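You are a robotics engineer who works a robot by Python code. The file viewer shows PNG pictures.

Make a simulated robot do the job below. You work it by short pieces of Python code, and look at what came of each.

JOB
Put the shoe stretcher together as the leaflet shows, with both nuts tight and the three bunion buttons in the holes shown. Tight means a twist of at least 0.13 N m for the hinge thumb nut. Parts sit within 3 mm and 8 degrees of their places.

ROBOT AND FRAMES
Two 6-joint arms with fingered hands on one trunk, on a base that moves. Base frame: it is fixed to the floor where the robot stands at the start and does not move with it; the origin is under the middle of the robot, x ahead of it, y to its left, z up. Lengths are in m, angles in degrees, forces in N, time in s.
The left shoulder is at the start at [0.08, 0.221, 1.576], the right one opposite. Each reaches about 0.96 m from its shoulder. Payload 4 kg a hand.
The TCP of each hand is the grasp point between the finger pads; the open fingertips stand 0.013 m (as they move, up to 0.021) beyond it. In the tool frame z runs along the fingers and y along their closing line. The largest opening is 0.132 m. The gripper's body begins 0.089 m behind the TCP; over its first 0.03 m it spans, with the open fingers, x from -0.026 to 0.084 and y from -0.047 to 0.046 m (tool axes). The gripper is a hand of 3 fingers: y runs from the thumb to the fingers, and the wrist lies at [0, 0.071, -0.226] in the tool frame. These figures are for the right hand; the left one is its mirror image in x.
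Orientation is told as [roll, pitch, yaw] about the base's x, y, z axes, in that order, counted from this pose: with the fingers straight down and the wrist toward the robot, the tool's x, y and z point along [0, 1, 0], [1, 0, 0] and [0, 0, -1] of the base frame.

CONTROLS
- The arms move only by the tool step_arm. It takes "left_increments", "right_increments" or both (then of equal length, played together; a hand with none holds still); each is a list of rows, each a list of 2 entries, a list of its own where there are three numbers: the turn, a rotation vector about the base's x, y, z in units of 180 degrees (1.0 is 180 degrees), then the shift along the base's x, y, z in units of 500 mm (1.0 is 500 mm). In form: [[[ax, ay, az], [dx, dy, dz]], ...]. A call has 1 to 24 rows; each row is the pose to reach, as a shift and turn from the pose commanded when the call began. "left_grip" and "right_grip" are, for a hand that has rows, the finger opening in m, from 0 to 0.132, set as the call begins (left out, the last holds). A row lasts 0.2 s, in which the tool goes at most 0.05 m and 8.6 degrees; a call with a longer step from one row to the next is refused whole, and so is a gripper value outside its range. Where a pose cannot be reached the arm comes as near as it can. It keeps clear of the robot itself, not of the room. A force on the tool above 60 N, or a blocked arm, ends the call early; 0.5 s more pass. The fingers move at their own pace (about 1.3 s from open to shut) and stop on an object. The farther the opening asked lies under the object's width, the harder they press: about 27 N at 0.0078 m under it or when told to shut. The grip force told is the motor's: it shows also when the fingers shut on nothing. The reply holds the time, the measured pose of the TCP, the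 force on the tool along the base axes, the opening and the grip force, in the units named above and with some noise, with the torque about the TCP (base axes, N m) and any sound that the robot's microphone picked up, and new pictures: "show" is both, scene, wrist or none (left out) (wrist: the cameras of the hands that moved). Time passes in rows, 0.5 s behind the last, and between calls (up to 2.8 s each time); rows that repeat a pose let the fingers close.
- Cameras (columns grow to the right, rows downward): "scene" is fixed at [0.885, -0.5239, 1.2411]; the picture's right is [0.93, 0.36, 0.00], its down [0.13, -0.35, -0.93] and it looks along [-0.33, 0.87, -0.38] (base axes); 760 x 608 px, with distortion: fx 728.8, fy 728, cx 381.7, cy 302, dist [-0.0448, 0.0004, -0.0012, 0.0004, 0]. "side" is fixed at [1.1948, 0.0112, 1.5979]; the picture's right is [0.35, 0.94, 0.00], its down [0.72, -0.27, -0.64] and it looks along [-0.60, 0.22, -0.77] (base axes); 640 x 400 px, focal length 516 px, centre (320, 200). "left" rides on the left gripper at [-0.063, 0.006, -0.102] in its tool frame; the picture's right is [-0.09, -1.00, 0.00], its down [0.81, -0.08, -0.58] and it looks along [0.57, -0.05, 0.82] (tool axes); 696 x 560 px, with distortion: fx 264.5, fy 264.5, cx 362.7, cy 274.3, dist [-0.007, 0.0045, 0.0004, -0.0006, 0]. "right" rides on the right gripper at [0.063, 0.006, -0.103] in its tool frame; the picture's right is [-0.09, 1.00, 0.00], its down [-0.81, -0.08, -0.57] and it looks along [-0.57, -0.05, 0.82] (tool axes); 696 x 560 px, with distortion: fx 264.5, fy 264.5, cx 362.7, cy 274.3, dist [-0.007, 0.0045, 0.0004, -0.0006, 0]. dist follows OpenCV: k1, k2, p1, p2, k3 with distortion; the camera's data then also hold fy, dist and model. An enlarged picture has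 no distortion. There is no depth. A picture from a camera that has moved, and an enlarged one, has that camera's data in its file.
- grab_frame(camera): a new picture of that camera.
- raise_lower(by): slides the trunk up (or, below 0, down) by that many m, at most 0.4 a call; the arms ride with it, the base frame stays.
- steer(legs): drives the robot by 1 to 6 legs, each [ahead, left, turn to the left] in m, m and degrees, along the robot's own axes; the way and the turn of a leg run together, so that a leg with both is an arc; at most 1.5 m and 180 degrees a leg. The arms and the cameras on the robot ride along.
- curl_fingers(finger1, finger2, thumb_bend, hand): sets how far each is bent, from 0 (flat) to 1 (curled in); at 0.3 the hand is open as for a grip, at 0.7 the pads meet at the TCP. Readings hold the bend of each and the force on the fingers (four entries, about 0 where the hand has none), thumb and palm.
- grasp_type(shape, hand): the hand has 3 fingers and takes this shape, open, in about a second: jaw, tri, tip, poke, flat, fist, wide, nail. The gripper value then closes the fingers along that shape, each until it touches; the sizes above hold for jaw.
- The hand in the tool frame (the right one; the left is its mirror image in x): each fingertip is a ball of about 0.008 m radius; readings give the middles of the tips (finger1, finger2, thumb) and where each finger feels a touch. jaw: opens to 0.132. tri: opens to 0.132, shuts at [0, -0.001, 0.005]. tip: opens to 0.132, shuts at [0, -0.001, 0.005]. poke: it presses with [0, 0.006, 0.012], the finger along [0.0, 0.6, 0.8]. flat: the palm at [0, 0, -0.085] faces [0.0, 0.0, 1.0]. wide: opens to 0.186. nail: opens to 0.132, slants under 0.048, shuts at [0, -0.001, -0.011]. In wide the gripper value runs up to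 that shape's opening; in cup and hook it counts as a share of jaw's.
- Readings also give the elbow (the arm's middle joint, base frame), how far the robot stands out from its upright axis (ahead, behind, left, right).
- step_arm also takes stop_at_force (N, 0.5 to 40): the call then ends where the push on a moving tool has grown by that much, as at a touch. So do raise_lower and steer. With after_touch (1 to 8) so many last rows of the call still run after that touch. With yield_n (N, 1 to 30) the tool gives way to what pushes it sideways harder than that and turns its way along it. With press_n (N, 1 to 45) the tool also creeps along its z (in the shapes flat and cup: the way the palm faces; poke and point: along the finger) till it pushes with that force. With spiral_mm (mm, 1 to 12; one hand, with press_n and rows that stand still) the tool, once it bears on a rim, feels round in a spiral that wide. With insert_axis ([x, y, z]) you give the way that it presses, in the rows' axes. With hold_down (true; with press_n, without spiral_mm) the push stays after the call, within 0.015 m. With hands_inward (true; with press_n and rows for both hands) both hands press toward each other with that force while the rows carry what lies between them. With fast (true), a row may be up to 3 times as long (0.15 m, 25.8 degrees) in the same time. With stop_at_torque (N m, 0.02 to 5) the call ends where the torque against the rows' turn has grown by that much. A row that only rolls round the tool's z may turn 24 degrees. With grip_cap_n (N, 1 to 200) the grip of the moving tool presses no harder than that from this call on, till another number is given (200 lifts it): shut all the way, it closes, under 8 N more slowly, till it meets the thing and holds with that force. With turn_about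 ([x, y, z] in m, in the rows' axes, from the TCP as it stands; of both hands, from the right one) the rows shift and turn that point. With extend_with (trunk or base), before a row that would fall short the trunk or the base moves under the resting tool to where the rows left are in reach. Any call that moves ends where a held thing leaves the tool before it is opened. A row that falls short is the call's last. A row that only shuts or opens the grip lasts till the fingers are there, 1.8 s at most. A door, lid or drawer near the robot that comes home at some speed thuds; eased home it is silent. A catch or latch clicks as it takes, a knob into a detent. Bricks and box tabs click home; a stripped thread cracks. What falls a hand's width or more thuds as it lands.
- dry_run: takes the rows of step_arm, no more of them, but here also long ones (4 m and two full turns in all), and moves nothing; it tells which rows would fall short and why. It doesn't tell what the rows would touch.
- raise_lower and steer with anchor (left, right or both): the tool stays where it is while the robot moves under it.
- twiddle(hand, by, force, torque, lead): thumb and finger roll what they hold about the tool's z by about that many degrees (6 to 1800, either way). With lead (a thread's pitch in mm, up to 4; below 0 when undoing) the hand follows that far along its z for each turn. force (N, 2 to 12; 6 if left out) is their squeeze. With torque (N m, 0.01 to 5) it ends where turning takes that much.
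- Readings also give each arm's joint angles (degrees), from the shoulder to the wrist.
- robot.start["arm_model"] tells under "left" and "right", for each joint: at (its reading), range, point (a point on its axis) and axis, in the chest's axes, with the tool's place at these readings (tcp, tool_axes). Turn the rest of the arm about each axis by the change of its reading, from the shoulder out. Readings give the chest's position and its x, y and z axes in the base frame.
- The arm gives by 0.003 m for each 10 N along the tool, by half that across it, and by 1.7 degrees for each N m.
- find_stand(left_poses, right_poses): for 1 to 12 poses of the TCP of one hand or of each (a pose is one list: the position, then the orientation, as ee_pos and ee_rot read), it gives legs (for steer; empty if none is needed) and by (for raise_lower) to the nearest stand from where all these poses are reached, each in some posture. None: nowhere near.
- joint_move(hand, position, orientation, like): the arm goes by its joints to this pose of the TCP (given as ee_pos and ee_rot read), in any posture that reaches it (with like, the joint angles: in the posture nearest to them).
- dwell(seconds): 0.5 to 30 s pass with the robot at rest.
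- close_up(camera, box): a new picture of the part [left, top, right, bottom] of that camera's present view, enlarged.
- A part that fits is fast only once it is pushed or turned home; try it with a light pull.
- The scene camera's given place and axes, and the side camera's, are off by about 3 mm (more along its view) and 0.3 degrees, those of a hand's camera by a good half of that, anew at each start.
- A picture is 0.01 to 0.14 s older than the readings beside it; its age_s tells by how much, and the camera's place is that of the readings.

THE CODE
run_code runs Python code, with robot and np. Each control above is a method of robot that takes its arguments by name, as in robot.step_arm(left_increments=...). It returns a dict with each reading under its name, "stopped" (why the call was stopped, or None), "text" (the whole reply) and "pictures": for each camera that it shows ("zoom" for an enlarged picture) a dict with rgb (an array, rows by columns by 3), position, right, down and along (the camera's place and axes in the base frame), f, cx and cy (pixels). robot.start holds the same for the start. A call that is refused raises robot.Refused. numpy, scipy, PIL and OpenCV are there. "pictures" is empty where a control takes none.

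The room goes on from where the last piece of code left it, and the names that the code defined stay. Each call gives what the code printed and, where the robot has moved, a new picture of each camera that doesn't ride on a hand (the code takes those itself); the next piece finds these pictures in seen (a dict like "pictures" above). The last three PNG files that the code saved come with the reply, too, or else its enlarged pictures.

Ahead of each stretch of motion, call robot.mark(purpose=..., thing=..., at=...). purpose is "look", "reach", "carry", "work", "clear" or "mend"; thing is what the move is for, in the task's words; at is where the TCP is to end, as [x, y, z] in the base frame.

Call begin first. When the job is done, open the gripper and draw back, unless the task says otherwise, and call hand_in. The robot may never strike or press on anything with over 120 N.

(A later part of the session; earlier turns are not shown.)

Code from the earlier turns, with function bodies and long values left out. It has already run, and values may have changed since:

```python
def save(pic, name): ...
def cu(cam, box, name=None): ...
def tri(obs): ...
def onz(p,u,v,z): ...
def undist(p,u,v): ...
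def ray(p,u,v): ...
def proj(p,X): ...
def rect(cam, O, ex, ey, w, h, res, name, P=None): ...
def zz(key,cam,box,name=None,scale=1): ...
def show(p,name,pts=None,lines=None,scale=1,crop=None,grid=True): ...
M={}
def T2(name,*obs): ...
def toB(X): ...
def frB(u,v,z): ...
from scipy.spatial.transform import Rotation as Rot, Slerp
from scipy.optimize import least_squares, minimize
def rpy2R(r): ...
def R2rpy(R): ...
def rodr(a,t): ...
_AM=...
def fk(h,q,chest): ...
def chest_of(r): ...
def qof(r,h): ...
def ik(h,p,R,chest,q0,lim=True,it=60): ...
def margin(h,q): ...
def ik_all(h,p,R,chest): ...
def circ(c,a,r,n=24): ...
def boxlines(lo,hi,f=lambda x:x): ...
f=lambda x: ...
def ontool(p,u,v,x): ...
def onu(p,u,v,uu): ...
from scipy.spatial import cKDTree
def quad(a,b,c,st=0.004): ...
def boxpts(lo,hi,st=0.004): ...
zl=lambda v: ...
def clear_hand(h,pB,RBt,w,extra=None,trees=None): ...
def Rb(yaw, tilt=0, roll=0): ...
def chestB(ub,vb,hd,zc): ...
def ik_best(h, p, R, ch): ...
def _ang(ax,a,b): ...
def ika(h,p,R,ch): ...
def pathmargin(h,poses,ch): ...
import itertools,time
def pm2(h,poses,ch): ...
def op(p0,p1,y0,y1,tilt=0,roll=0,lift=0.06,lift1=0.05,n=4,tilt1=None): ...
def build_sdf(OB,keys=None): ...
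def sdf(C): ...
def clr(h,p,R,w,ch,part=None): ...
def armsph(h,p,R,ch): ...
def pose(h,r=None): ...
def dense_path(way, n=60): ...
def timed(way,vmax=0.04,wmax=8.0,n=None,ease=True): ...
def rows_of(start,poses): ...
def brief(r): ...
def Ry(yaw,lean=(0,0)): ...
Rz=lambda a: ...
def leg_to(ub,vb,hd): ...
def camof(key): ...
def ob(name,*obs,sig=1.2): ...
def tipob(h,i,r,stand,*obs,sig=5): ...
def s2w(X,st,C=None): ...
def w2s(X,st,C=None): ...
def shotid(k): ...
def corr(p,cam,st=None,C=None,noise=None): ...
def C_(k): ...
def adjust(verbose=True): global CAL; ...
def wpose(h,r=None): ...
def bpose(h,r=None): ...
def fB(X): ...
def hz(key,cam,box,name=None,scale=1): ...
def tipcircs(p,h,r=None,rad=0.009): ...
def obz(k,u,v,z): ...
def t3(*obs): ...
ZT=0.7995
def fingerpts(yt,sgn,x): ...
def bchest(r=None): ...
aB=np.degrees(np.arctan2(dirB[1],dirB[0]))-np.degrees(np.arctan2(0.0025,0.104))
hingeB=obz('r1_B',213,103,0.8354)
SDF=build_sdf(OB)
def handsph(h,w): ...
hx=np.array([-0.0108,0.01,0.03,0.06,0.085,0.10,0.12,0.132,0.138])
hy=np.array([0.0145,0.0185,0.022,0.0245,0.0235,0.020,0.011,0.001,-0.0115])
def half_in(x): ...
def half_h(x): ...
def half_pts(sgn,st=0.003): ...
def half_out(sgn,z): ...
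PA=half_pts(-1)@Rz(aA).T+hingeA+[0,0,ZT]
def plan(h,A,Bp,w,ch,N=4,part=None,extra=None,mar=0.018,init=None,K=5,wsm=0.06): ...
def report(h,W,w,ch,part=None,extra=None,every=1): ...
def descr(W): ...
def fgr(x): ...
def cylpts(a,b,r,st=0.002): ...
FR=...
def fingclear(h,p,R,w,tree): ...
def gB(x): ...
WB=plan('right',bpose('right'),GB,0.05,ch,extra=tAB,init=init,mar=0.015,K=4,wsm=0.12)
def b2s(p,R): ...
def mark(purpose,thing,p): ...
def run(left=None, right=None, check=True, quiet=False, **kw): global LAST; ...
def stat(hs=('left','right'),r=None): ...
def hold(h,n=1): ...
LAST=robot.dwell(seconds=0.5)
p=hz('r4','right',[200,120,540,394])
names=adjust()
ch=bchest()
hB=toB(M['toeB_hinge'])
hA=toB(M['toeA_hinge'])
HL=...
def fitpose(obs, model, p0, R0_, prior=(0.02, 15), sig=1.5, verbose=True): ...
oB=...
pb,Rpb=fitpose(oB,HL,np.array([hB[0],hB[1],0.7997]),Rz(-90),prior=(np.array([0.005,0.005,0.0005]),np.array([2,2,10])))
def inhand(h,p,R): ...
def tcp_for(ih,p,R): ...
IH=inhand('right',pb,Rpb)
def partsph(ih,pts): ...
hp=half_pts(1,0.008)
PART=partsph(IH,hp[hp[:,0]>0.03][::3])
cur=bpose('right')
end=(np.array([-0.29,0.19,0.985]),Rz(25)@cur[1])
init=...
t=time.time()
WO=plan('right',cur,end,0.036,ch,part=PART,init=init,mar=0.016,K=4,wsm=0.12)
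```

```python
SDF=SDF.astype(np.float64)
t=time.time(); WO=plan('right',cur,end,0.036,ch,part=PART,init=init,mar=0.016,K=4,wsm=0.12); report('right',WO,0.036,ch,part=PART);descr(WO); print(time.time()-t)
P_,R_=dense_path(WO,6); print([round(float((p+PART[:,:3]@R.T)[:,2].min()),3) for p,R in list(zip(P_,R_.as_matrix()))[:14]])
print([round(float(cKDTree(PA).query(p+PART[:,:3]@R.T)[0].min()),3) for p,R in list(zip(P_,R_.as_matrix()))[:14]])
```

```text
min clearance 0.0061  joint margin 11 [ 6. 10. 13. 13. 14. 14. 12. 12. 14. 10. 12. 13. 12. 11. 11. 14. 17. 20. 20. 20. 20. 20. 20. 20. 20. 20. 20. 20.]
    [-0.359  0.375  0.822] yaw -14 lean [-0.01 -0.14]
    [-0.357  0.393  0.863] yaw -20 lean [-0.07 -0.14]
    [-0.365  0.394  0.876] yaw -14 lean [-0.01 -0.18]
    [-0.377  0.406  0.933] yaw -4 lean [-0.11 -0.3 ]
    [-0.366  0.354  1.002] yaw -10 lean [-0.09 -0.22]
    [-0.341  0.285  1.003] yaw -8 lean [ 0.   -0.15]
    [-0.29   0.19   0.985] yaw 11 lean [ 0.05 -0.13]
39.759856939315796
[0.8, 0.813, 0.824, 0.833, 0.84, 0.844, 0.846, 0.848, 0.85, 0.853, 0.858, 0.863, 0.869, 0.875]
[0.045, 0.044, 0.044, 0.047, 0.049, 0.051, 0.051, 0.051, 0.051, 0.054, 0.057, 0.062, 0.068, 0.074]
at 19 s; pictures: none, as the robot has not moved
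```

```python
WO=plan('right',cur,end,0.036,ch,part=PART,init=WO[1:-1],mar=0.015,K=4,wsm=0.5); report('right',WO,0.036,ch,part=PART);descr(WO)
pA=toB(M['postA_top']);pB=toB(M['postB_top']);VC=(pA[1]+pB[1])/2
HOV=tcp_for(IH,np.array([pB[0],pB[1],0.868]),Rz(3)); descr([HOV])
mid=(np.array([-0.13,0.085,0.935]),Rz(-32)@HOV[1])
W=WO+[mid,HOV]
Pt=timed(W,vmax=0.03); print(len(Pt))
for p,R in Pt[8::2]+[Pt[-1]]: print(p.round(3),ika('right',p,R,ch).round(0),round(float((p+PART[:,:3]@R.T)[:,2].min()),3))
print(ika('right',*tcp_for(IH,np.array([pB[0],pB[1],0.82]),Rz(3)),ch))
```

```text
min clearance 0.0061  joint margin 11 [ 6.  8. 11. 13. 12. 11. 11. 12. 12. 11. 11. 12. 13. 13. 14. 14. 14. 17. 20. 20. 20. 20. 20. 20. 20. 20. 20. 20.]
    [-0.359  0.375  0.822] yaw -14 lean [-0.01 -0.14]
    [-0.361  0.396  0.868] yaw -14 lean [-0.04 -0.18]
    [-0.369  0.403  0.913] yaw -10 lean [-0.1  -0.25]
    [-0.373  0.391  0.958] yaw -7 lean [-0.13 -0.25]
    [-0.36   0.351  0.987] yaw -6 lean [-0.09 -0.22]
    [-0.33   0.279  0.992] yaw 1 lean [-0.02 -0.18]
    [-0.29   0.19   0.985] yaw 11 lean [ 0.05 -0.13]
    [0.022 0.031 0.89 ] yaw 83 lean [ 0.15 -0.01]
27
[-0.344  0.311  0.991] [ -2.  -1.  99.  36. -85.  92.] 0.963
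[-0.322  0.258  0.991] [  3.  -7. 106.  40. -93.  85.] 0.967
[-0.299  0.205  0.987] [   9.  -12.  110.   42. -101.   76.] 0.965
[-0.262  0.161  0.978] [  18.  -15.  111.   40. -113.   60.] 0.956
[-0.216  0.129  0.963] [  28.  -15.  108.   32. -123.   39.] 0.941
[-0.167  0.103  0.947] [  37.  -12.  103.   18. -129.   15.] 0.925
[-0.117  0.079  0.931] [  44.   -9.   98.    3. -130.   -9.] 0.909
[-0.065  0.058  0.915] [  50.   -5.   91.  -12. -126.  -31.] 0.893
[-0.012  0.04   0.9  ] [  55.    0.   83.  -23. -119.  -48.] 0.878
[0.022 0.031 0.89 ] [  58.    4.   77.  -27. -113.  -56.] 0.868
[0.022 0.031 0.89 ] [  58.    4.   77.  -27. -113.  -56.] 0.868
[  57.7926    6.5675   65.1941  -26.0375 -104.5106  -51.8542]
at 19 s; pictures: none, as the robot has not moved
```

```python
def leafd(C): return ((0.264+0.579*(C[:,2]-0.801))-C[:,1])*0.865
def carry(h,A,Bp,ch,w=0.03,part=None,N=3,floor=0.875,init=None,K=4,jm=4,wsm=0.5,turn=None,ramp=None):
    (p0,Ra),(p1,Rb_)=A,Bp; ts=np.linspace(0,1,N+2)[1:-1]
    if init is None:
        if turn is None:
            sl=Slerp([0,1],Rot.from_matrix([Ra,Rb_])); init=[(p0+(p1-p0)*t,sl(t).as_matrix()) for t in ts]
        else:
            sl=Slerp([0,1],Rot.from_matrix([Ra,Rz(-turn)@Rb_])); init=[(p0+(p1-p0)*t,Rz(turn*t)@sl(t).as_matrix()) for t in ts]
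    N=len(init); S=handsph(h,w); SS=S if part is None else np.vstack([S,part])
    low=lambda p,R:((p+SS[:,:3]@R.T)[:,2]-SS[:,3]).min()
    f0,f1=min(floor,low(*A)),min(floor,low(*Bp))
    def way(x):
        x=x.reshape(N,6); return [A]+[(b[0]+d[:3]*0.01,Rot.from_rotvec(d[3:]*0.05).as_matrix()@b[1]) for b,d in zip(init,x)]+[Bp]
    def res(x):
        W=way(x); r=[]; prev=None
        for a,b in zip(W[:-1],W[1:]):
            rv=Rot.from_matrix(b[1]@a[1].T).as_rotvec(); an=np.linalg.norm(rv)+1e-12
            for t in np.arange(K)/K:
                p=a[0]+(b[0]-a[0])*t;R=rodr(rv/an,an*t)@a[1]
                As,q=armsph(h,p,R,ch)
                if q is None:
                    Wc=ch[1].T@(p+R@_AM[h]['Wt']-ch[0]); r+=[20+1000*(np.linalg.norm(Wc-_AM[h]['pt'][1])-0.72),0,0]; continue
                mg=margin(h,q); mg[2]-=20
                r.append(1.0*np.sum(np.maximum(0,jm-mg)))
                C=np.vstack([p+SS[:,:3]@R.T,As[:,:3]]); rad=np.r_[SS[:,3],As[:,3]]
                d=np.minimum(sdf(C),np.where(C[:,0]>-0.2,leafd(C),1))-rad
                r.append(np.sqrt(np.sum(np.maximum(0,0.02-d)**4))*3e4)
                fl=min(floor,f0+1.0*np.linalg.norm((p-p0)[:2]),f1+1.0*np.linalg.norm((p-p1)[:2]))
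                r.append(500*max(0,fl-(C[:,2]-rad).min()))
        P=np.array([a[0] for a in W]); rv=np.array([Rot.from_matrix(b[1]@a[1].T).as_rotvec() for a,b in zip(W[:-1],W[1:])])
        return np.r_[r,wsm*100*np.diff(P,2,axis=0).ravel(),wsm*50*np.diff(P,axis=0).ravel(),wsm*15*np.diff(rv,axis=0).ravel(),wsm*10*rv.ravel()]
    s=least_squares(res,np.zeros(6*N),max_nfev=30)
    return way(s.x)
def listq(h,Pt,ch,part=None,w=0.03,step=2):
    S=handsph(h,w); SS=S if part is None else np.vstack([S,part])
    for i,(p,R) in enumerate(Pt):
        if i%step and i<len(Pt)-1: continue
        d,q=clr(h,p,R,w,ch,part); print(i,p.round(3),'yaw %.0f'%np.degrees(np.arctan2(R[1,1],R[0,1])),(-R[:2,2]).round(2),None if q is None else q.round(0),'low %.3f'%((p+SS[:,:3]@R.T)[:,2]-SS[:,3]).min(),'clr %.3f'%d.min())
HOV=tcp_for(IH,np.array([pB[0],pB[1],0.864]),Rz(3))
t=time.time(); WC=carry('right',WO[5],HOV,ch,0.036,PART,N=4,floor=0.875,jm=3); print(time.time()-t)
Pt=timed(WO[:5]+WC,vmax=0.032); print(len(Pt)); listq('right',Pt,ch,PART,0.036,1)
```

```text
11.825484037399292
25
0 [-0.36   0.382  0.834] yaw -14 [-0.02 -0.15] [ -3.  17.  48.  47. -54.  80.] low 0.811 clr 0.008
1 [-0.36   0.393  0.856] yaw -14 [-0.03 -0.17] [ -4.  16.  54.  44. -56.  83.] low 0.831 clr 0.012
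2 [-0.363  0.4    0.886] yaw -12 [-0.06 -0.21] [ -5.  14.  63.  40. -59.  87.] low 0.857 clr 0.011
3 [-0.37   0.403  0.916] yaw -9 [-0.1  -0.25] [ -7.  13.  70.  35. -63.  90.] low 0.882 clr 0.012
4 [-0.373  0.396  0.946] yaw -8 [-0.12 -0.25] [ -8.  11.  78.  32. -68.  93.] low 0.912 clr 0.011
5 [-0.371  0.38   0.971] yaw -7 [-0.12 -0.24] [ -8.   8.  85.  32. -74.  95.] low 0.938 clr 0.013
6 [-0.362  0.355  0.986] yaw -6 [-0.09 -0.23] [ -6.   5.  92.  33. -78.  96.] low 0.955 clr 0.014
7 [-0.352  0.326  0.989] yaw -4 [-0.07 -0.21] [ -4.   1.  97.  35. -82.  94.] low 0.960 clr 0.015
8 [-0.341  0.297  0.991] yaw -1 [-0.04 -0.2 ] [ -2.  -2. 101.  37. -86.  91.] low 0.964 clr 0.020
9 [-0.324  0.272  0.991] yaw 3 [-0.03 -0.19] [  1.  -5. 104.  38. -91.  86.] low 0.966 clr 0.020
10 [-0.3    0.252  0.988] yaw 9 [-0.07 -0.2 ] [  4.  -7. 106.  36. -96.  78.] low 0.962 clr 0.020
11 [-0.274  0.237  0.982] yaw 15 [-0.1  -0.22] [   7.   -9.  108.   33. -100.   70.] low 0.956 clr 0.020
12 [-0.249  0.22   0.977] yaw 21 [-0.13 -0.23] [  10.  -11.  109.   29. -104.   61.] low 0.952 clr 0.020
13 [-0.224  0.202  0.972] yaw 27 [-0.15 -0.25] [  14.  -13.  110.   25. -107.   51.] low 0.948 clr 0.020
14 [-0.2    0.184  0.967] yaw 34 [-0.17 -0.27] [  18.  -15.  111.   20. -109.   40.] low 0.943 clr 0.020
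15 [-0.175  0.166  0.961] yaw 40 [-0.18 -0.29] [  22.  -16.  111.   15. -111.   29.] low 0.938 clr 0.020
16 [-0.151  0.149  0.955] yaw 47 [-0.17 -0.3 ] [  27.  -17.  111.   10. -112.   17.] low 0.932 clr 0.020
17 [-0.126  0.131  0.949] yaw 53 [-0.17 -0.31] [  32.  -17.  110.    4. -112.    4.] low 0.926 clr 0.020
18 [-0.101  0.114  0.942] yaw 59 [-0.15 -0.31] [  38.  -17.  109.   -1. -112.   -8.] low 0.920 clr 0.020
19 [-0.077  0.097  0.934] yaw 65 [-0.11 -0.29] [  44.  -15.  106.   -6. -112.  -19.] low 0.913 clr 0.020
20 [-0.052  0.08   0.926] yaw 70 [-0.08 -0.27] [  48.  -13.  103.  -11. -111.  -30.] low 0.904 clr 0.020
21 [-0.028  0.064  0.915] yaw 74 [-0.02 -0.21] [  52.   -9.   97.  -16. -112.  -40.] low 0.894 clr 0.020
22 [-0.005  0.048  0.903] yaw 78 [ 0.06 -0.13] [  56.   -4.   89.  -21. -113.  -48.] low 0.881 clr 0.020
23 [0.013 0.037 0.892] yaw 81 [ 0.12 -0.05] [  57.    1.   81.  -25. -112.  -53.] low 0.870 clr 0.020
24 [0.022 0.031 0.886] yaw 83 [ 0.15 -0.01] [  58.    4.   76.  -27. -112.  -56.] low 0.864 clr 0.020
at 19 s; pictures: none, as the robot has not moved
```

```python
mark('carry','toe half to its hinge post',HOV[0])
Pt=timed(WO[:6],vmax=0.02); print(len(Pt))
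run(right=Pt); print(LAST['right_fingertips'],LAST['right_finger forces'])
p=hz('r5','right',[200,120,540,394]); 
def heldpose(h,ih): P,Rt=bpose(h); return P+Rt@ih[0],Rt@ih[1]
pb,Rpb=heldpose('right',IH)
show(p,'a.png',pts=[fB(pb+Rpb@np.array(v)) for v in HL.values()])
```

```text
16
t 21.8 stopped: stopped in row 13 (right hand): the held thing left the tool; the commanded pose is now the measured one
  right [-0.3628  0.3559  0.9846] yaw -5.9 lean [-0.089 -0.232] F [-0.3  0.1 -0.5] M [-0.04 -0.03 -0.02] w 0.0089 g 0.0 q [ -6.   4.  93.  33. -78.  96.]
  > heard: thud
  > stopped in row 13 (right hand): the held thing left the tool; the commanded pose is now the measured one
[[0.0114, 0.0057, 0.0055], [-0.0124, 0.0139, 0.0046], [0.0001, -0.0142, 0.0039]] [0.0, 0.0, 0.1, 0.0, 0.0, 0.0]
at 22 s; pictures: scene, side, a.png
```

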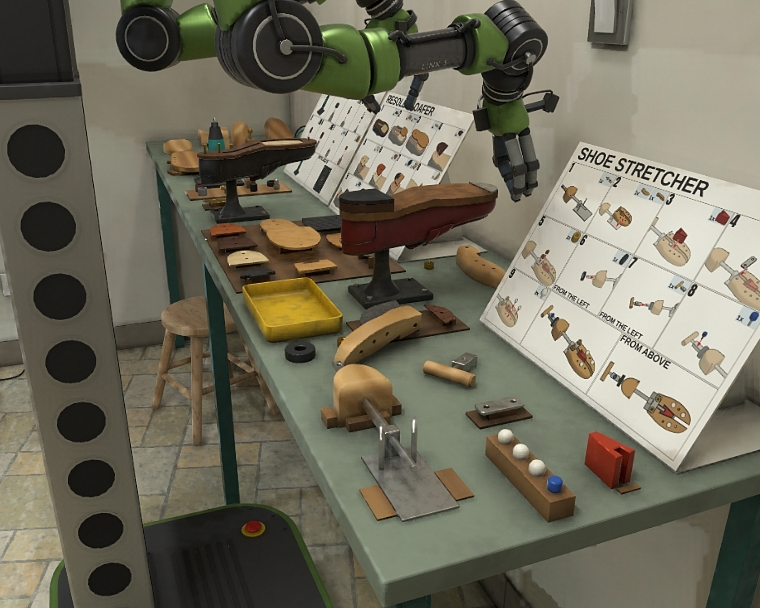

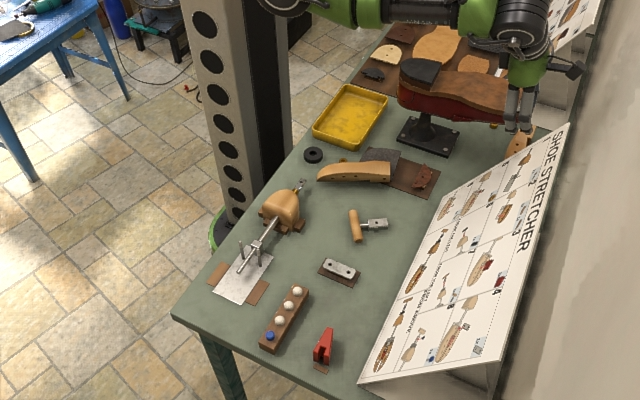

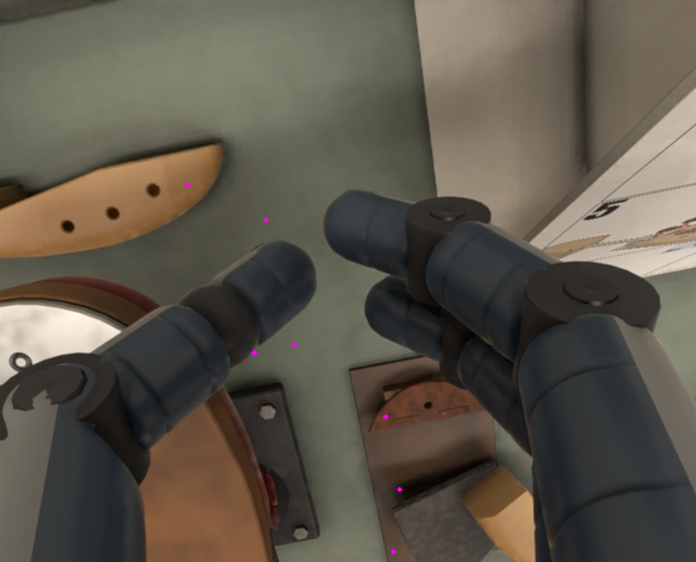

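```python
zz('s6','scene',[270,270,480,420],'a.png'); zz('d6','side',[290,130,450,230],'b.png',scale=1.5)
p=hz('r6','right',[330,300,530,460],'c.png')
```

```text
at 22 s; pictures: a.png, b.png, c.png
```

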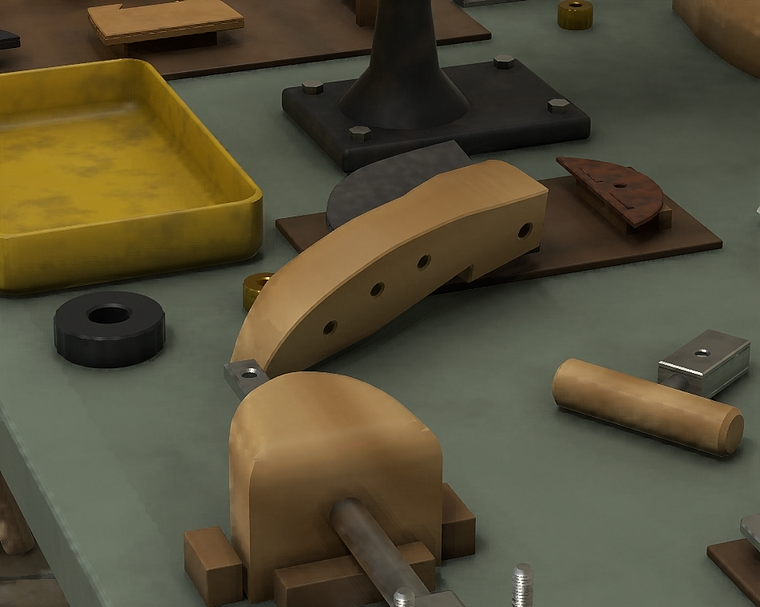

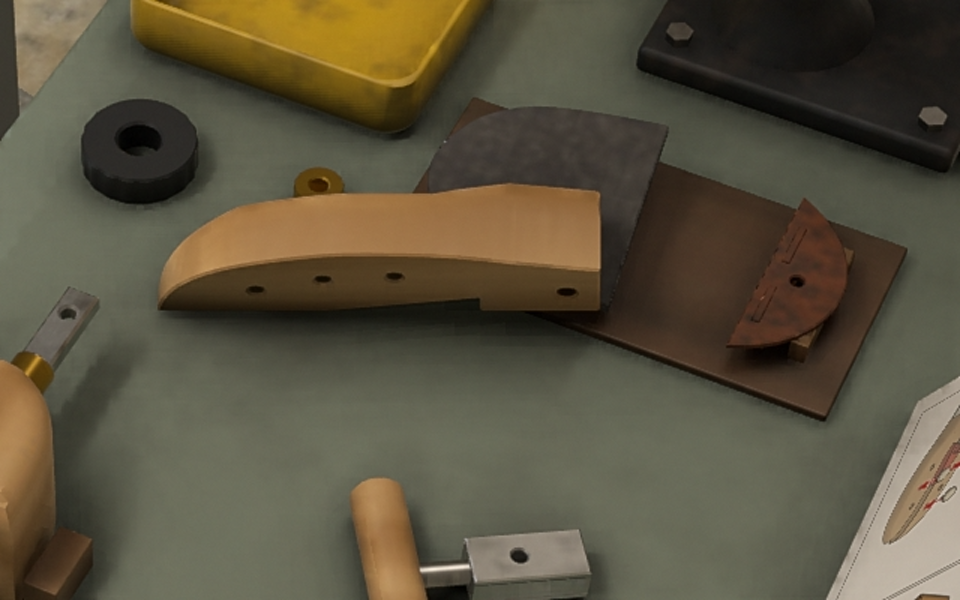

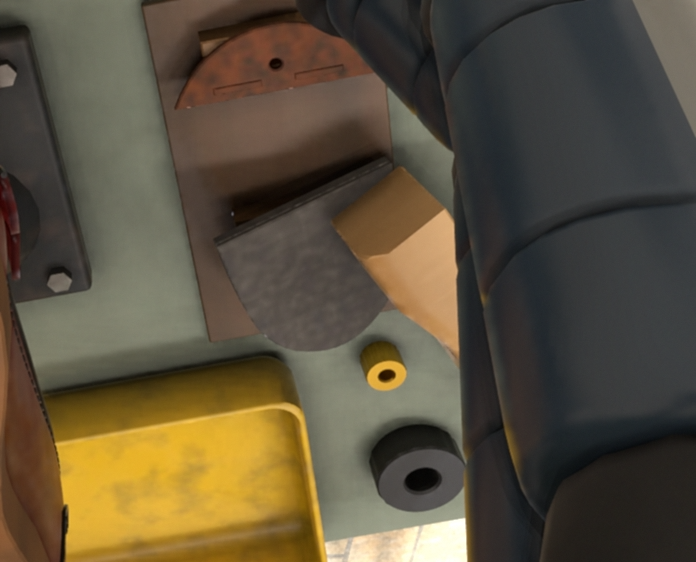

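```python
HL.update({'bh':[0,0,0],'b1':[0.057,0.0108,0],'b2':[0.0813,0.0089,0],'b3':[0.1042,0.002,0],'bo':[-0.0103,0.0145,0],'bi':[-0.0103,-0.0122,0],'bc':[0.0277,-0.0122,0],'bt':[0.1367,-0.0122,0]})
k=1/1.5
oB=[('s6','bh',525,230),('s6','b1',423,262),('s6','b2',377,289),('s6','b3',331,328),('s6','bo',548,193,3),('s6','bc',473,281,3),
('d6','bh',567*k,292*k),('d6','b1',395*k,276*k),('d6','b2',322*k,279*k),('d6','b3',256*k,289*k),('d6','bo',601*k,269*k,3),('d6','bi',601*k,310*k,3),('d6','bc',480*k,310*k,3),('d6','bt',159*k,309*k,3)]
Rside=Rz(-68)@Rot.from_euler('x',90,degrees=True).as_matrix()
pb,Rpb=fitpose(oB,HL,np.array([-0.29,0.13,0.83]),Rside,prior=(0.05,30)); print(Rpb)
for n in('bi','bt','bo'): print(n,pb+Rpb@HL[n])
print('pad now',t3(('s6',455,141),('d6',668*k,127*k),('r6',217,239)),t3(('d6',603*k,312*k),('r6',392,163)))
print('pad before',[obz('d_far',u*k,v*k,0.8165) for u,v in[(211,489),(178,567),(86,505)]], t3(('s_far',576,470),('d_far',178*k,566*k)))
print('nut1',t3(('d6',319*k,184*k),('r6',387,375)),toB(M['nut1']))
show(C_('d6'),'a.png',lines=[fB(half_out(1,z)@Rpb.T+pb) for z in(0,0.028)],scale=1.5)
zz('s6b','scene',[345,285,471,355],'b.png')
show(C_('r1_tip'),'c.png',crop=(280,130,580,480),scale=2)
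```

```text
fit p [-0.2772  0.1474  0.8253] rpy [ 78.1   5.2 -67.7] sd [0.67 0.29 0.59 0.87 1.9  0.45] res 1.3
[[ 0.378   0.2251 -0.898 ]
 [-0.9213 -0.0038 -0.3888]
 [-0.091   0.9743  0.206 ]]
bi [-0.2839  0.1569  0.8143]
bt [-0.2283  0.0215  0.801 ]
bo [-0.2779  0.1568  0.8404]
pad now (array([-0.3584,  0.1521,  0.8316]), [0.6, 0.9, 1.5]) (array([-0.2857,  0.1584,  0.8129]), [0.3, 0.3])
pad before [array([-0.3654,  0.1543,  0.8165]), array([-0.2902,  0.1604,  0.8165]), array([-0.314 ,  0.0855,  0.8165])] (array([-0.292 ,  0.1597,  0.8159]), [0.4, 0.4])
nut1 (array([-0.2967,  0.0474,  0.8121]), [0.2, 0.2]) [-0.2977  0.047   0.8109]
at 22 s; pictures: a.png, b.png, c.png
```

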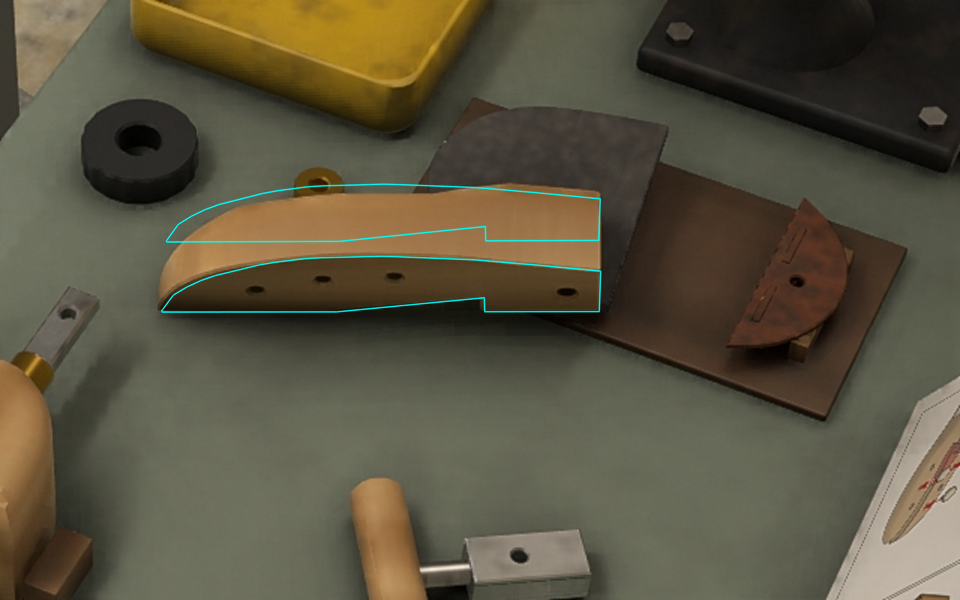

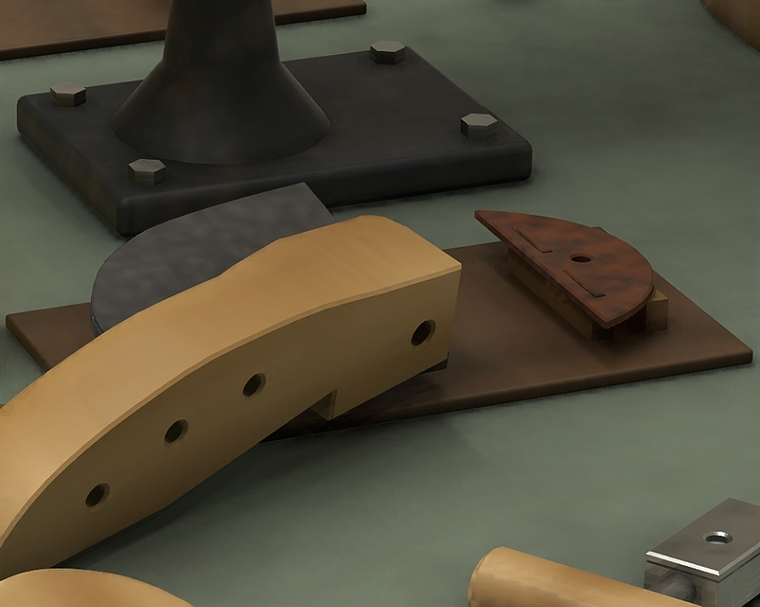

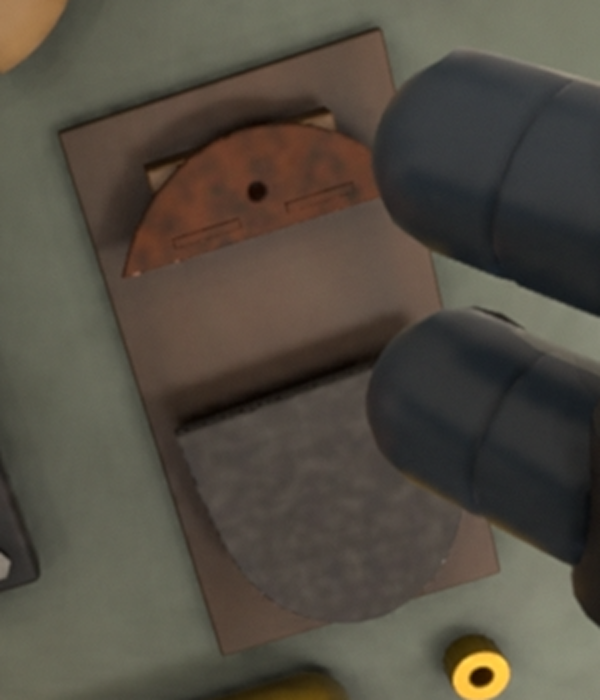

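```python
# centre of mass of a half
g=np.array([[x,y,z] for x in np.arange(-0.01,0.137,0.002) for y in np.arange(-0.012,0.025,0.001) for z in np.arange(0.0005,0.035,0.001) if y>half_in(x) and y<np.interp(x,hx,hy)-max(0,z-half_h(x)+0.012)**2*50 and z<half_h(x)])
print('com',g.mean(0),'vol',len(g)*2e-9)
Rx=lambda a:Rot.from_euler('x',a,degrees=True).as_matrix(); Ryy=lambda a:Rot.from_euler('y',a,degrees=True).as_matrix()
yl=Rx(-5)@[0,0,1.]; yl=np.array([0,-np.sin(np.radians(5)),np.cos(np.radians(5))]); zl_=np.array([0,-np.cos(np.radians(5)),-np.sin(np.radians(5))])
Rl=np.array([np.cross(yl,zl_),yl,zl_]).T
gl=np.array([0.067,0.0115,0.014])-0.0045*zl_
G=(pb+Rpb@gl,Rpb@Rl); descr([G])
IHf=(Rl.T@(-gl),Rl.T)
Rf=Rz(-75)@Rx(40); edge=np.array([-0.252,0.143,ZT])+Rz(-75)@[0,-0.0122,0]
FL=tcp_for(IHf,edge-Rf@[0,-0.0122,0],Rf); descr([FL])
hd=Rz(123.6)@[1,0,0];hs_=Rz(33.6)@[1,0,0];Tc=np.array([-0.155,0.140,0.809])
NEAR={'handle':np.vstack([cylpts(Tc-0.035*hs_,Tc+0.035*hs_,0.009),cylpts(Tc+0.024*hd,Tc+0.062*hd,0.011)]),'tang':cylpts([-0.2015,VC,0.8256],[-0.15,VC,0.8256],0.006),
'nut1':cylpts([-0.297,0.047,0.8],[-0.297,0.047,0.811],0.008),'heel':FR['heel'],'pad':quad((-0.358,0.152,0.832),(-0.286,0.158,0.813),(-0.352,0.08,0.832)),'wheel':cylpts([-0.287,-0.018,0.8],[-0.287,-0.018,0.8135],0.021)}
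for nm,(p,R),w in(('grasp',G,0.044),('flop',FL,0.028),('flop open',(FL[0]+0.005*FL[1][:,1],FL[1]),0.038)):
    S=handsph('right',w); C=p+S[:,:3]@R.T
    print(nm,{k:round(float((cKDTree(v).query(C)[0]-S[:,3]).min()),3) for k,v in NEAR.items()},'table',((C[:,2]-S[:,3]).min()-ZT).round(4),np.argmin(C[:,2]-S[:,3]),clr('right',p,R,w,ch)[0].min().round(3),ika('right',p,R,ch))
```

```text
com [0.0547 0.0042 0.0149] vol 0.00012577200000000001
    [-0.261  0.08   0.838] yaw -157 lean [ 0.15 -0.04]
    [-0.235  0.078  0.829] yaw -165 lean [0.68 0.18]
grasp {'handle': 0.04, 'tang': 0.079, 'nut1': 0.017, 'heel': 0.073, 'pad': 0.012, 'wheel': 0.05} table 0.0207 44 0.009 [ -9.3529 -28.415   97.2945 -36.1138 -61.4753 -85.1569]
flop {'handle': 0.008, 'tang': 0.064, 'nut1': 0.042, 'heel': 0.043, 'pad': 0.028, 'wheel': 0.063} table 0.0007 39 0.02 [  32.4139  -12.4663   80.5101    3.4941  -71.7275 -137.9551]
flop open {'handle': 0.009, 'tang': 0.067, 'nut1': 0.041, 'heel': 0.046, 'pad': 0.03, 'wheel': 0.063} table 0.001 44 0.02 [  31.8714  -13.1049   81.7181    3.5196  -72.265  -137.3894]
at 22 s; pictures: none, as the robot has not moved
```

```python
cur=bpose('right'); ex_=(np.array([-0.338,0.295,0.992]),Rz(8)@cur[1])
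PRE=(G[0]-0.045*G[1][:,2],G[1])
t=time.time(); WC=carry('right',ex_,PRE,ch,0.044,None,N=5,floor=0.885,jm=4,turn=200); print(time.time()-t)
Pt=timed([cur]+WC,vmax=0.035); print(len(Pt)); listq('right',Pt,ch,None,0.044,2)
```

```text
22.871598958969116
29
0 [-0.357  0.342  0.987] yaw -4 [-0.08 -0.23] [ -5.   3.  95.  34. -80.  94.] low 0.971 clr 0.010
2 [-0.336  0.29   0.992] yaw 4 [-0.06 -0.25] [ -2.  -4. 103.  36. -88.  84.] low 0.976 clr 0.020
4 [-0.328  0.268  0.986] yaw 19 [-0.05 -0.3 ] [ -1.  -7. 105.  34. -95.  70.] low 0.967 clr 0.020
6 [-0.322  0.252  0.977] yaw 34 [-0.02 -0.34] [  -0.   -8.  105.   31. -101.   55.] low 0.957 clr 0.020
8 [-0.315  0.232  0.97 ] yaw 50 [ 0.01 -0.37] [   0.  -10.  107.   25. -106.   39.] low 0.948 clr 0.020
10 [-0.307  0.212  0.963] yaw 65 [ 0.05 -0.39] [   0.  -13.  108.   18. -109.   23.] low 0.939 clr 0.020
12 [-0.3    0.193  0.956] yaw 82 [ 0.1  -0.39] [   0.  -15.  109.   10. -111.    6.] low 0.931 clr 0.020
14 [-0.293  0.175  0.949] yaw 98 [ 0.15 -0.37] [  -0.  -17.  110.    2. -110.  -10.] low 0.924 clr 0.020
16 [-0.286  0.157  0.942] yaw 115 [ 0.19 -0.33] [  -1.  -19.  110.   -6. -108.  -25.] low 0.917 clr 0.020
18 [-0.279  0.139  0.934] yaw 131 [ 0.21 -0.29] [  -2.  -22.  111.  -13. -103.  -40.] low 0.910 clr 0.020
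20 [-0.273  0.123  0.926] yaw 147 [ 0.23 -0.23] [ -3. -24. 111. -19. -97. -53.] low 0.903 clr 0.020
22 [-0.267  0.109  0.916] yaw 163 [ 0.22 -0.17] [ -4. -26. 111. -25. -90. -64.] low 0.894 clr 0.020
24 [-0.262  0.096  0.905] yaw 178 [ 0.2  -0.12] [ -5. -29. 110. -29. -81. -75.] low 0.885 clr 0.020
26 [-0.257  0.084  0.892] yaw -166 [ 0.17 -0.06] [ -7. -31. 108. -32. -72. -85.] low 0.873 clr 0.020
28 [-0.255  0.078  0.882] yaw -157 [ 0.15 -0.04] [ -7. -32. 107. -34. -66. -91.] low 0.865 clr 0.020
at 22 s; pictures: none, as the robot has not moved
```

```python
mark('mend','the fallen toe half',G[0])
Pt=timed([cur]+WC+[G],vmax=0.03,wmax=8.3); print(len(Pt))
n=len(Pt)//2
run(right=Pt[:n],right_grip=0.044); run(right=Pt[n:])
p=hz('r7','right',[200,120,540,394]); 
show(p,'a.png',pts=[fB(pb+Rpb@np.array(HL[k])) for k in('h1','h2','h3','hinge')],lines=[fB(half_out(1,z)@Rpb.T+pb) for z in(0,)]+tipcircs(p,'right')[1])
zz('s7','scene',[310,270,450,382],'b.png')
```

```text
30
t 25.4 stopped: None
  right [-0.2917  0.1735  0.9496] yaw 98.5 lean [ 0.154 -0.369] F [ 0.3  0.2 -0.4] M [-0.01  0.01  0.02] w 0.0431 g 0.0 q [   0.  -18.  110.    2. -110.  -11.]
t 28.9 stopped: None
  right [-0.2635  0.0792  0.8382] yaw -156.6 lean [ 0.15  -0.037] F [0.8 0.5 0.1] M [ 0.   -0.03  0.  ] w 0.0431 g 0.1 q [ -9. -29.  98. -36. -61. -86.]
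at 29 s; pictures: scene, side, a.png, b.png
```

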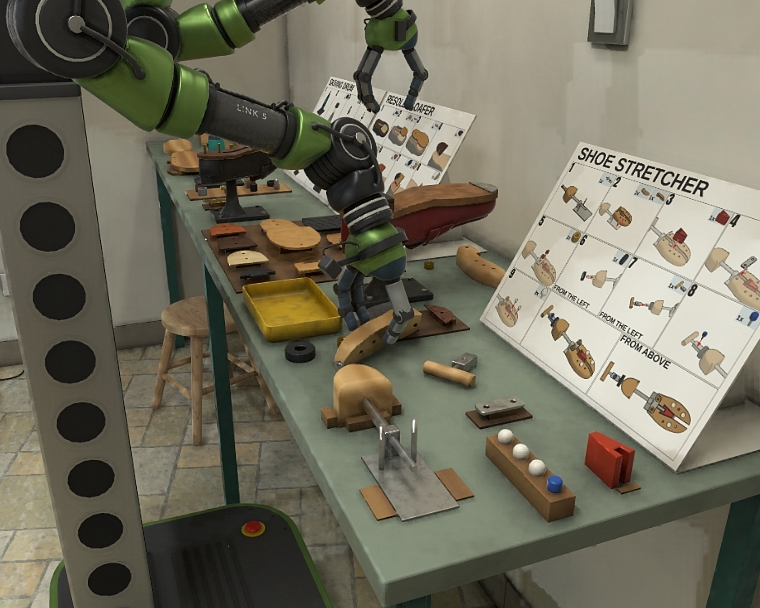

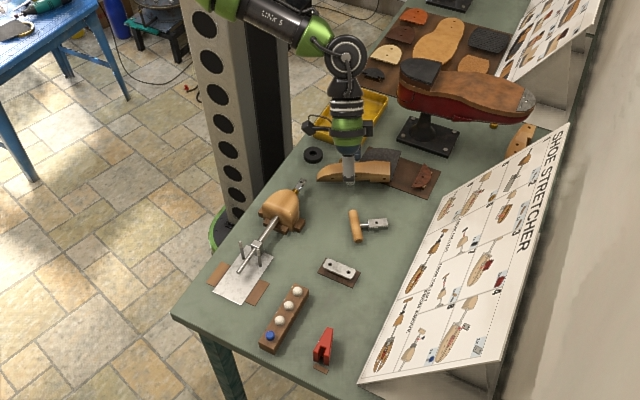

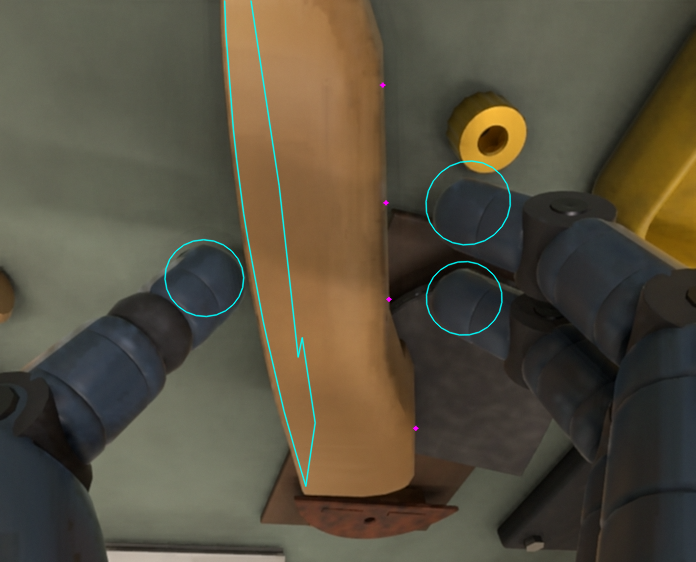

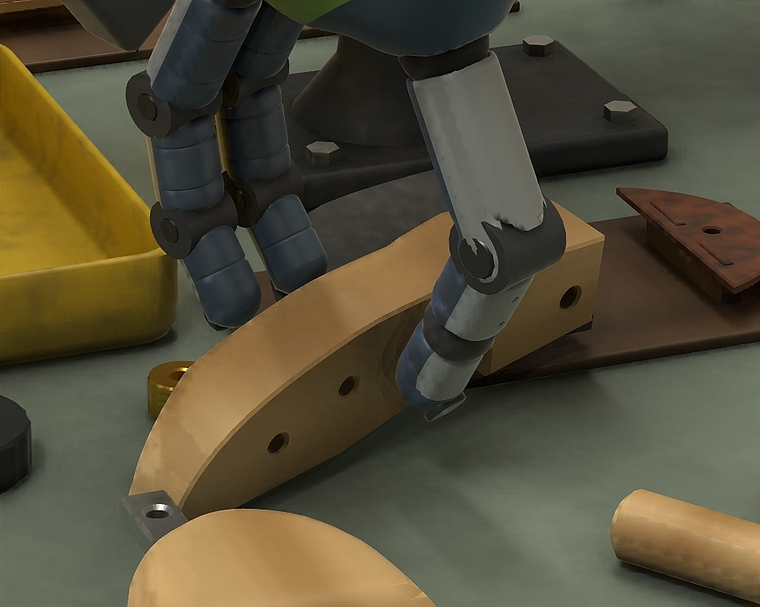

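```python
run(right=[G]*7,right_grip=0.0,grip_cap_n=200,check=False); print(LAST['right_fingertips'],LAST['right_finger forces'])
p=hz('r8','right',[200,120,540,394]); 
show(p,'a.png',pts=[fB(pb+Rpb@np.array(HL[k])) for k in('h1','h2','h3','hinge')],lines=[fB(half_out(1,z)@Rpb.T+pb) for z in(0,)]+tipcircs(p,'right')[1])
zz('s8','scene',[310,270,450,382]); show(C_('s8'),'b.png',pts=[fB(pb+Rpb@np.array(HL[k])) for k in('b1','b2','b3','bh')],lines=tipcircs(C_('s8'),'right')[1])
```

```text
t 30.7 stopped: None
  right [-0.2601  0.0806  0.8384] yaw -157.3 lean [ 0.145 -0.036] F [-0.5 -1.3  0.5] M [0.01 0.09 0.06] w 0.0245 g 26.4 q [ -9. -29.  98. -36. -61. -86.]
[[0.0126, 0.0202, 0.0053], [-0.012, 0.0189, 0.0046], [0.0002, -0.0188, 0.0026]] [14.3, 14.2, 0.0, 0.0, 26.4, 0.0]
at 31 s; pictures: scene, side, a.png, b.png
```

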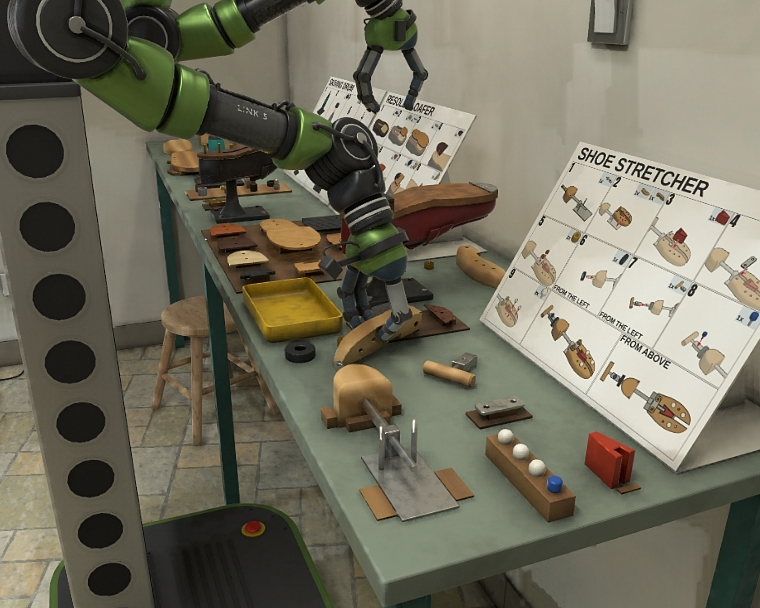

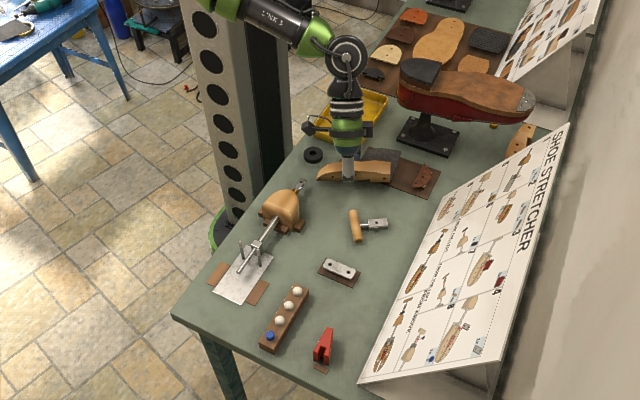

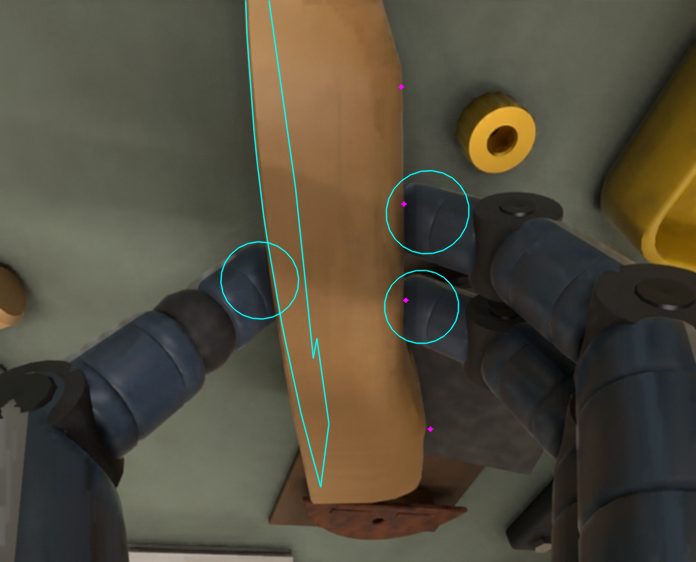

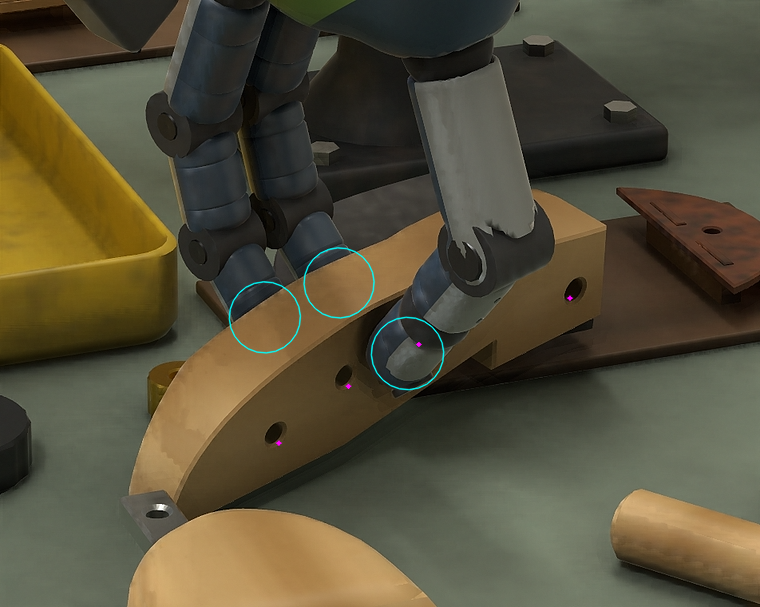

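```python
oB=[('s8','bh',574,288),('s8','b2',344,376),('s8','b3',275,433),('s8','bo',606,226,3),('s8','bc',492,369,3),('r8','bo',315,503,3)]
pb,Rpb=fitpose(oB,HL,pb+[0,0,0.002],Rpb,prior=(0.002,3))
IHf=inhand('right',pb,Rpb); cur=bpose('right')
FL=tcp_for(IHf,edge-Rf@[0,-0.0122,0],Rf); descr([FL])
sl=Slerp([0,1],Rot.from_matrix([cur[1],FL[1]]))
W=[cur,(cur[0]+[0.002,0,0.010],cur[1]),((cur[0]+FL[0])/2+[0.004,0,0.016],sl(0.5).as_matrix()),(FL[0]+[0,0,0.007],FL[1])]
Pt=timed(W,vmax=0.01,wmax=5); print(len(Pt))
hp=half_pts(1,0.004)
for p,R in Pt:
    Q=p+(hp@IHf[1].T+IHf[0])@R.T; print(round(Q[:,2].min(),3),{k:round(float(cKDTree(v).query(Q)[0].min()),3) for k,v in NEAR.items() if k in('tang','pad','nut1')})
mark('mend','the fallen toe half, set upright',FL[0])
run(right=Pt); print(LAST['right_fingertips'],LAST['right_finger forces'])
pb,Rpb=heldpose('right',IHf)
zz('s9','scene',[310,280,450,392]); show(C_('s9'),'a.png',pts=[fB(pb+Rpb@np.array(HL[k])) for k in('h1','h2','h3','hinge')],lines=[fB(half_out(1,0)@Rpb.T+pb)])
p=hz('r9','right',[200,120,540,394]); show(p,'b.png',pts=[fB(pb+Rpb@np.array(HL[k])) for k in('h1','h2','h3','hinge')],lines=[fB(half_out(1,0)@Rpb.T+pb)])
```

```text
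fit p [-0.2755  0.1478  0.8289] rpy [ 79.6   6.  -69.3] sd [1.05 0.61 0.59 0.69 1.67 0.42] res 2.4
    [-0.234  0.078  0.826] yaw -163 lean [0.7  0.21]
11
0.806 {'tang': 0.031, 'nut1': 0.019, 'pad': 0.007}
0.812 {'tang': 0.029, 'nut1': 0.023, 'pad': 0.013}
0.812 {'tang': 0.027, 'nut1': 0.026, 'pad': 0.015}
0.813 {'tang': 0.025, 'nut1': 0.028, 'pad': 0.016}
0.813 {'tang': 0.023, 'nut1': 0.031, 'pad': 0.017}
0.814 {'tang': 0.022, 'nut1': 0.033, 'pad': 0.017}
0.814 {'tang': 0.021, 'nut1': 0.035, 'pad': 0.017}
0.813 {'tang': 0.021, 'nut1': 0.035, 'pad': 0.015}
0.81 {'tang': 0.02, 'nut1': 0.035, 'pad': 0.013}
0.808 {'tang': 0.02, 'nut1': 0.035, 'pad': 0.011}
0.806 {'tang': 0.021, 'nut1': 0.034, 'pad': 0.01}
t 33.3 stopped: None
  right [-0.2351  0.0779  0.8334] yaw -163.1 lean [0.695 0.202] F [ 0.4  0.  -1.1] M [-0.04  0.02 -0.01] w 0.0246 g 27.4 q [  33.  -12.   81.    5.  -73. -141.]
[[0.0126, 0.0202, 0.0053], [-0.0116, 0.0173, 0.0048], [0.0002, -0.0188, 0.0026]] [14.5, 13.3, 0.0, 0.0, 26.1, 0.1]
at 33 s; pictures: scene, side, a.png, b.png
```

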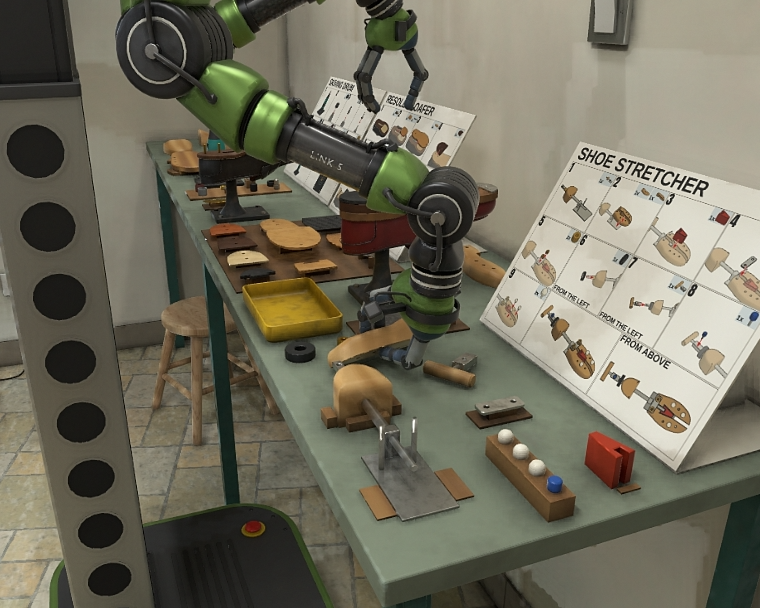

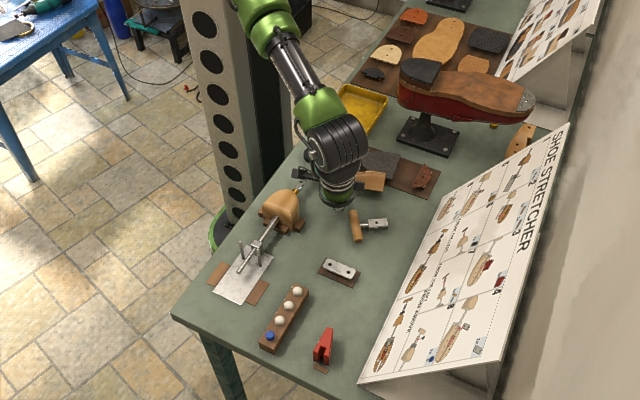

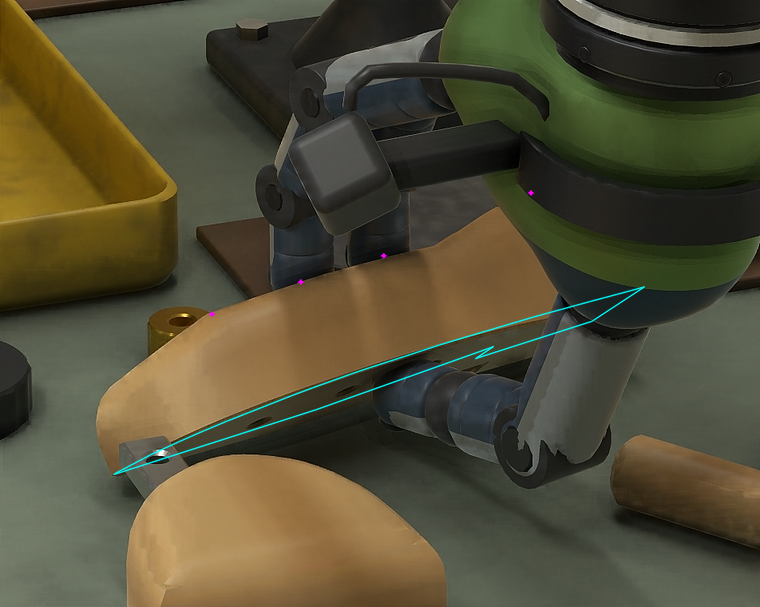

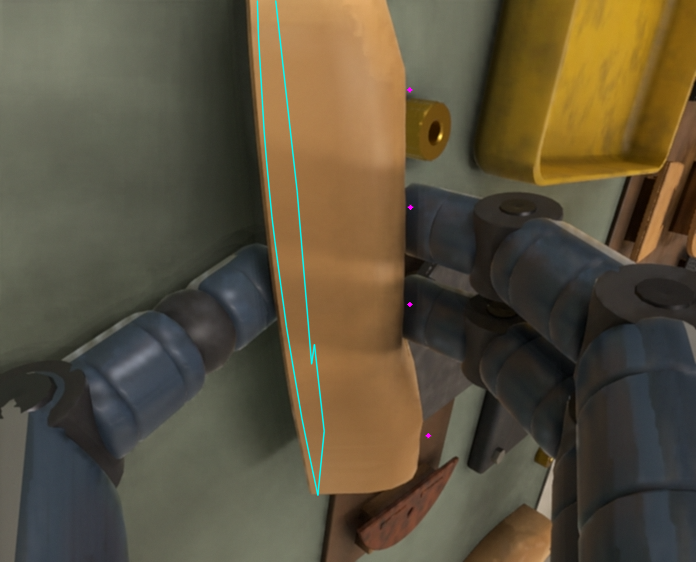

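```python
def line(h,d,step=0.002,R=None):
    p,R_=bpose(h); R=R_ if R is None else R; d=np.array(d,float); n=max(1,int(np.ceil(np.linalg.norm(d)/step-1e-6)))
    return [(p+d*(i+1)/n,R) for i in range(n)]
run(right=line('right',[0,0,-0.010],0.0015),stop_at_force=2.0); print(LAST['right_fingertips'],LAST['right_finger forces'])
zz('s10','scene',[320,300,446,400],'a.png')
p=hz('r10','right',[200,120,540,394],'b.png')
zz('d10','side',[300,140,440,228],'c.png',scale=1.5)
```

```text
t 34.8 stopped: stopped in row 5 (right hand): the force on the tool changed by as much as was asked; the commanded pose now lies on the row's line, as far along as the tool got
  right [-0.2347  0.0789  0.8288] yaw -162.9 lean [0.695 0.2  ] F [ 0.6 -0.   0.9] M [ 0.12  0.04 -0.02] w 0.0246 g 27.1 q [  34.  -12.   80.    5.  -72. -141.]
  > stopped in row 5 (right hand): the force on the tool changed by as much as was asked; the commanded pose now lies on the row's line, as far along as the tool got
[[0.0131, 0.0189, 0.0049], [-0.0116, 0.0173, 0.0048], [0.0002, -0.0188, 0.0026]] [14.5, 15.7, 0.1, 0.0, 25.7, 0.1]
at 35 s; pictures: scene, side, a.png, b.png, c.png
```

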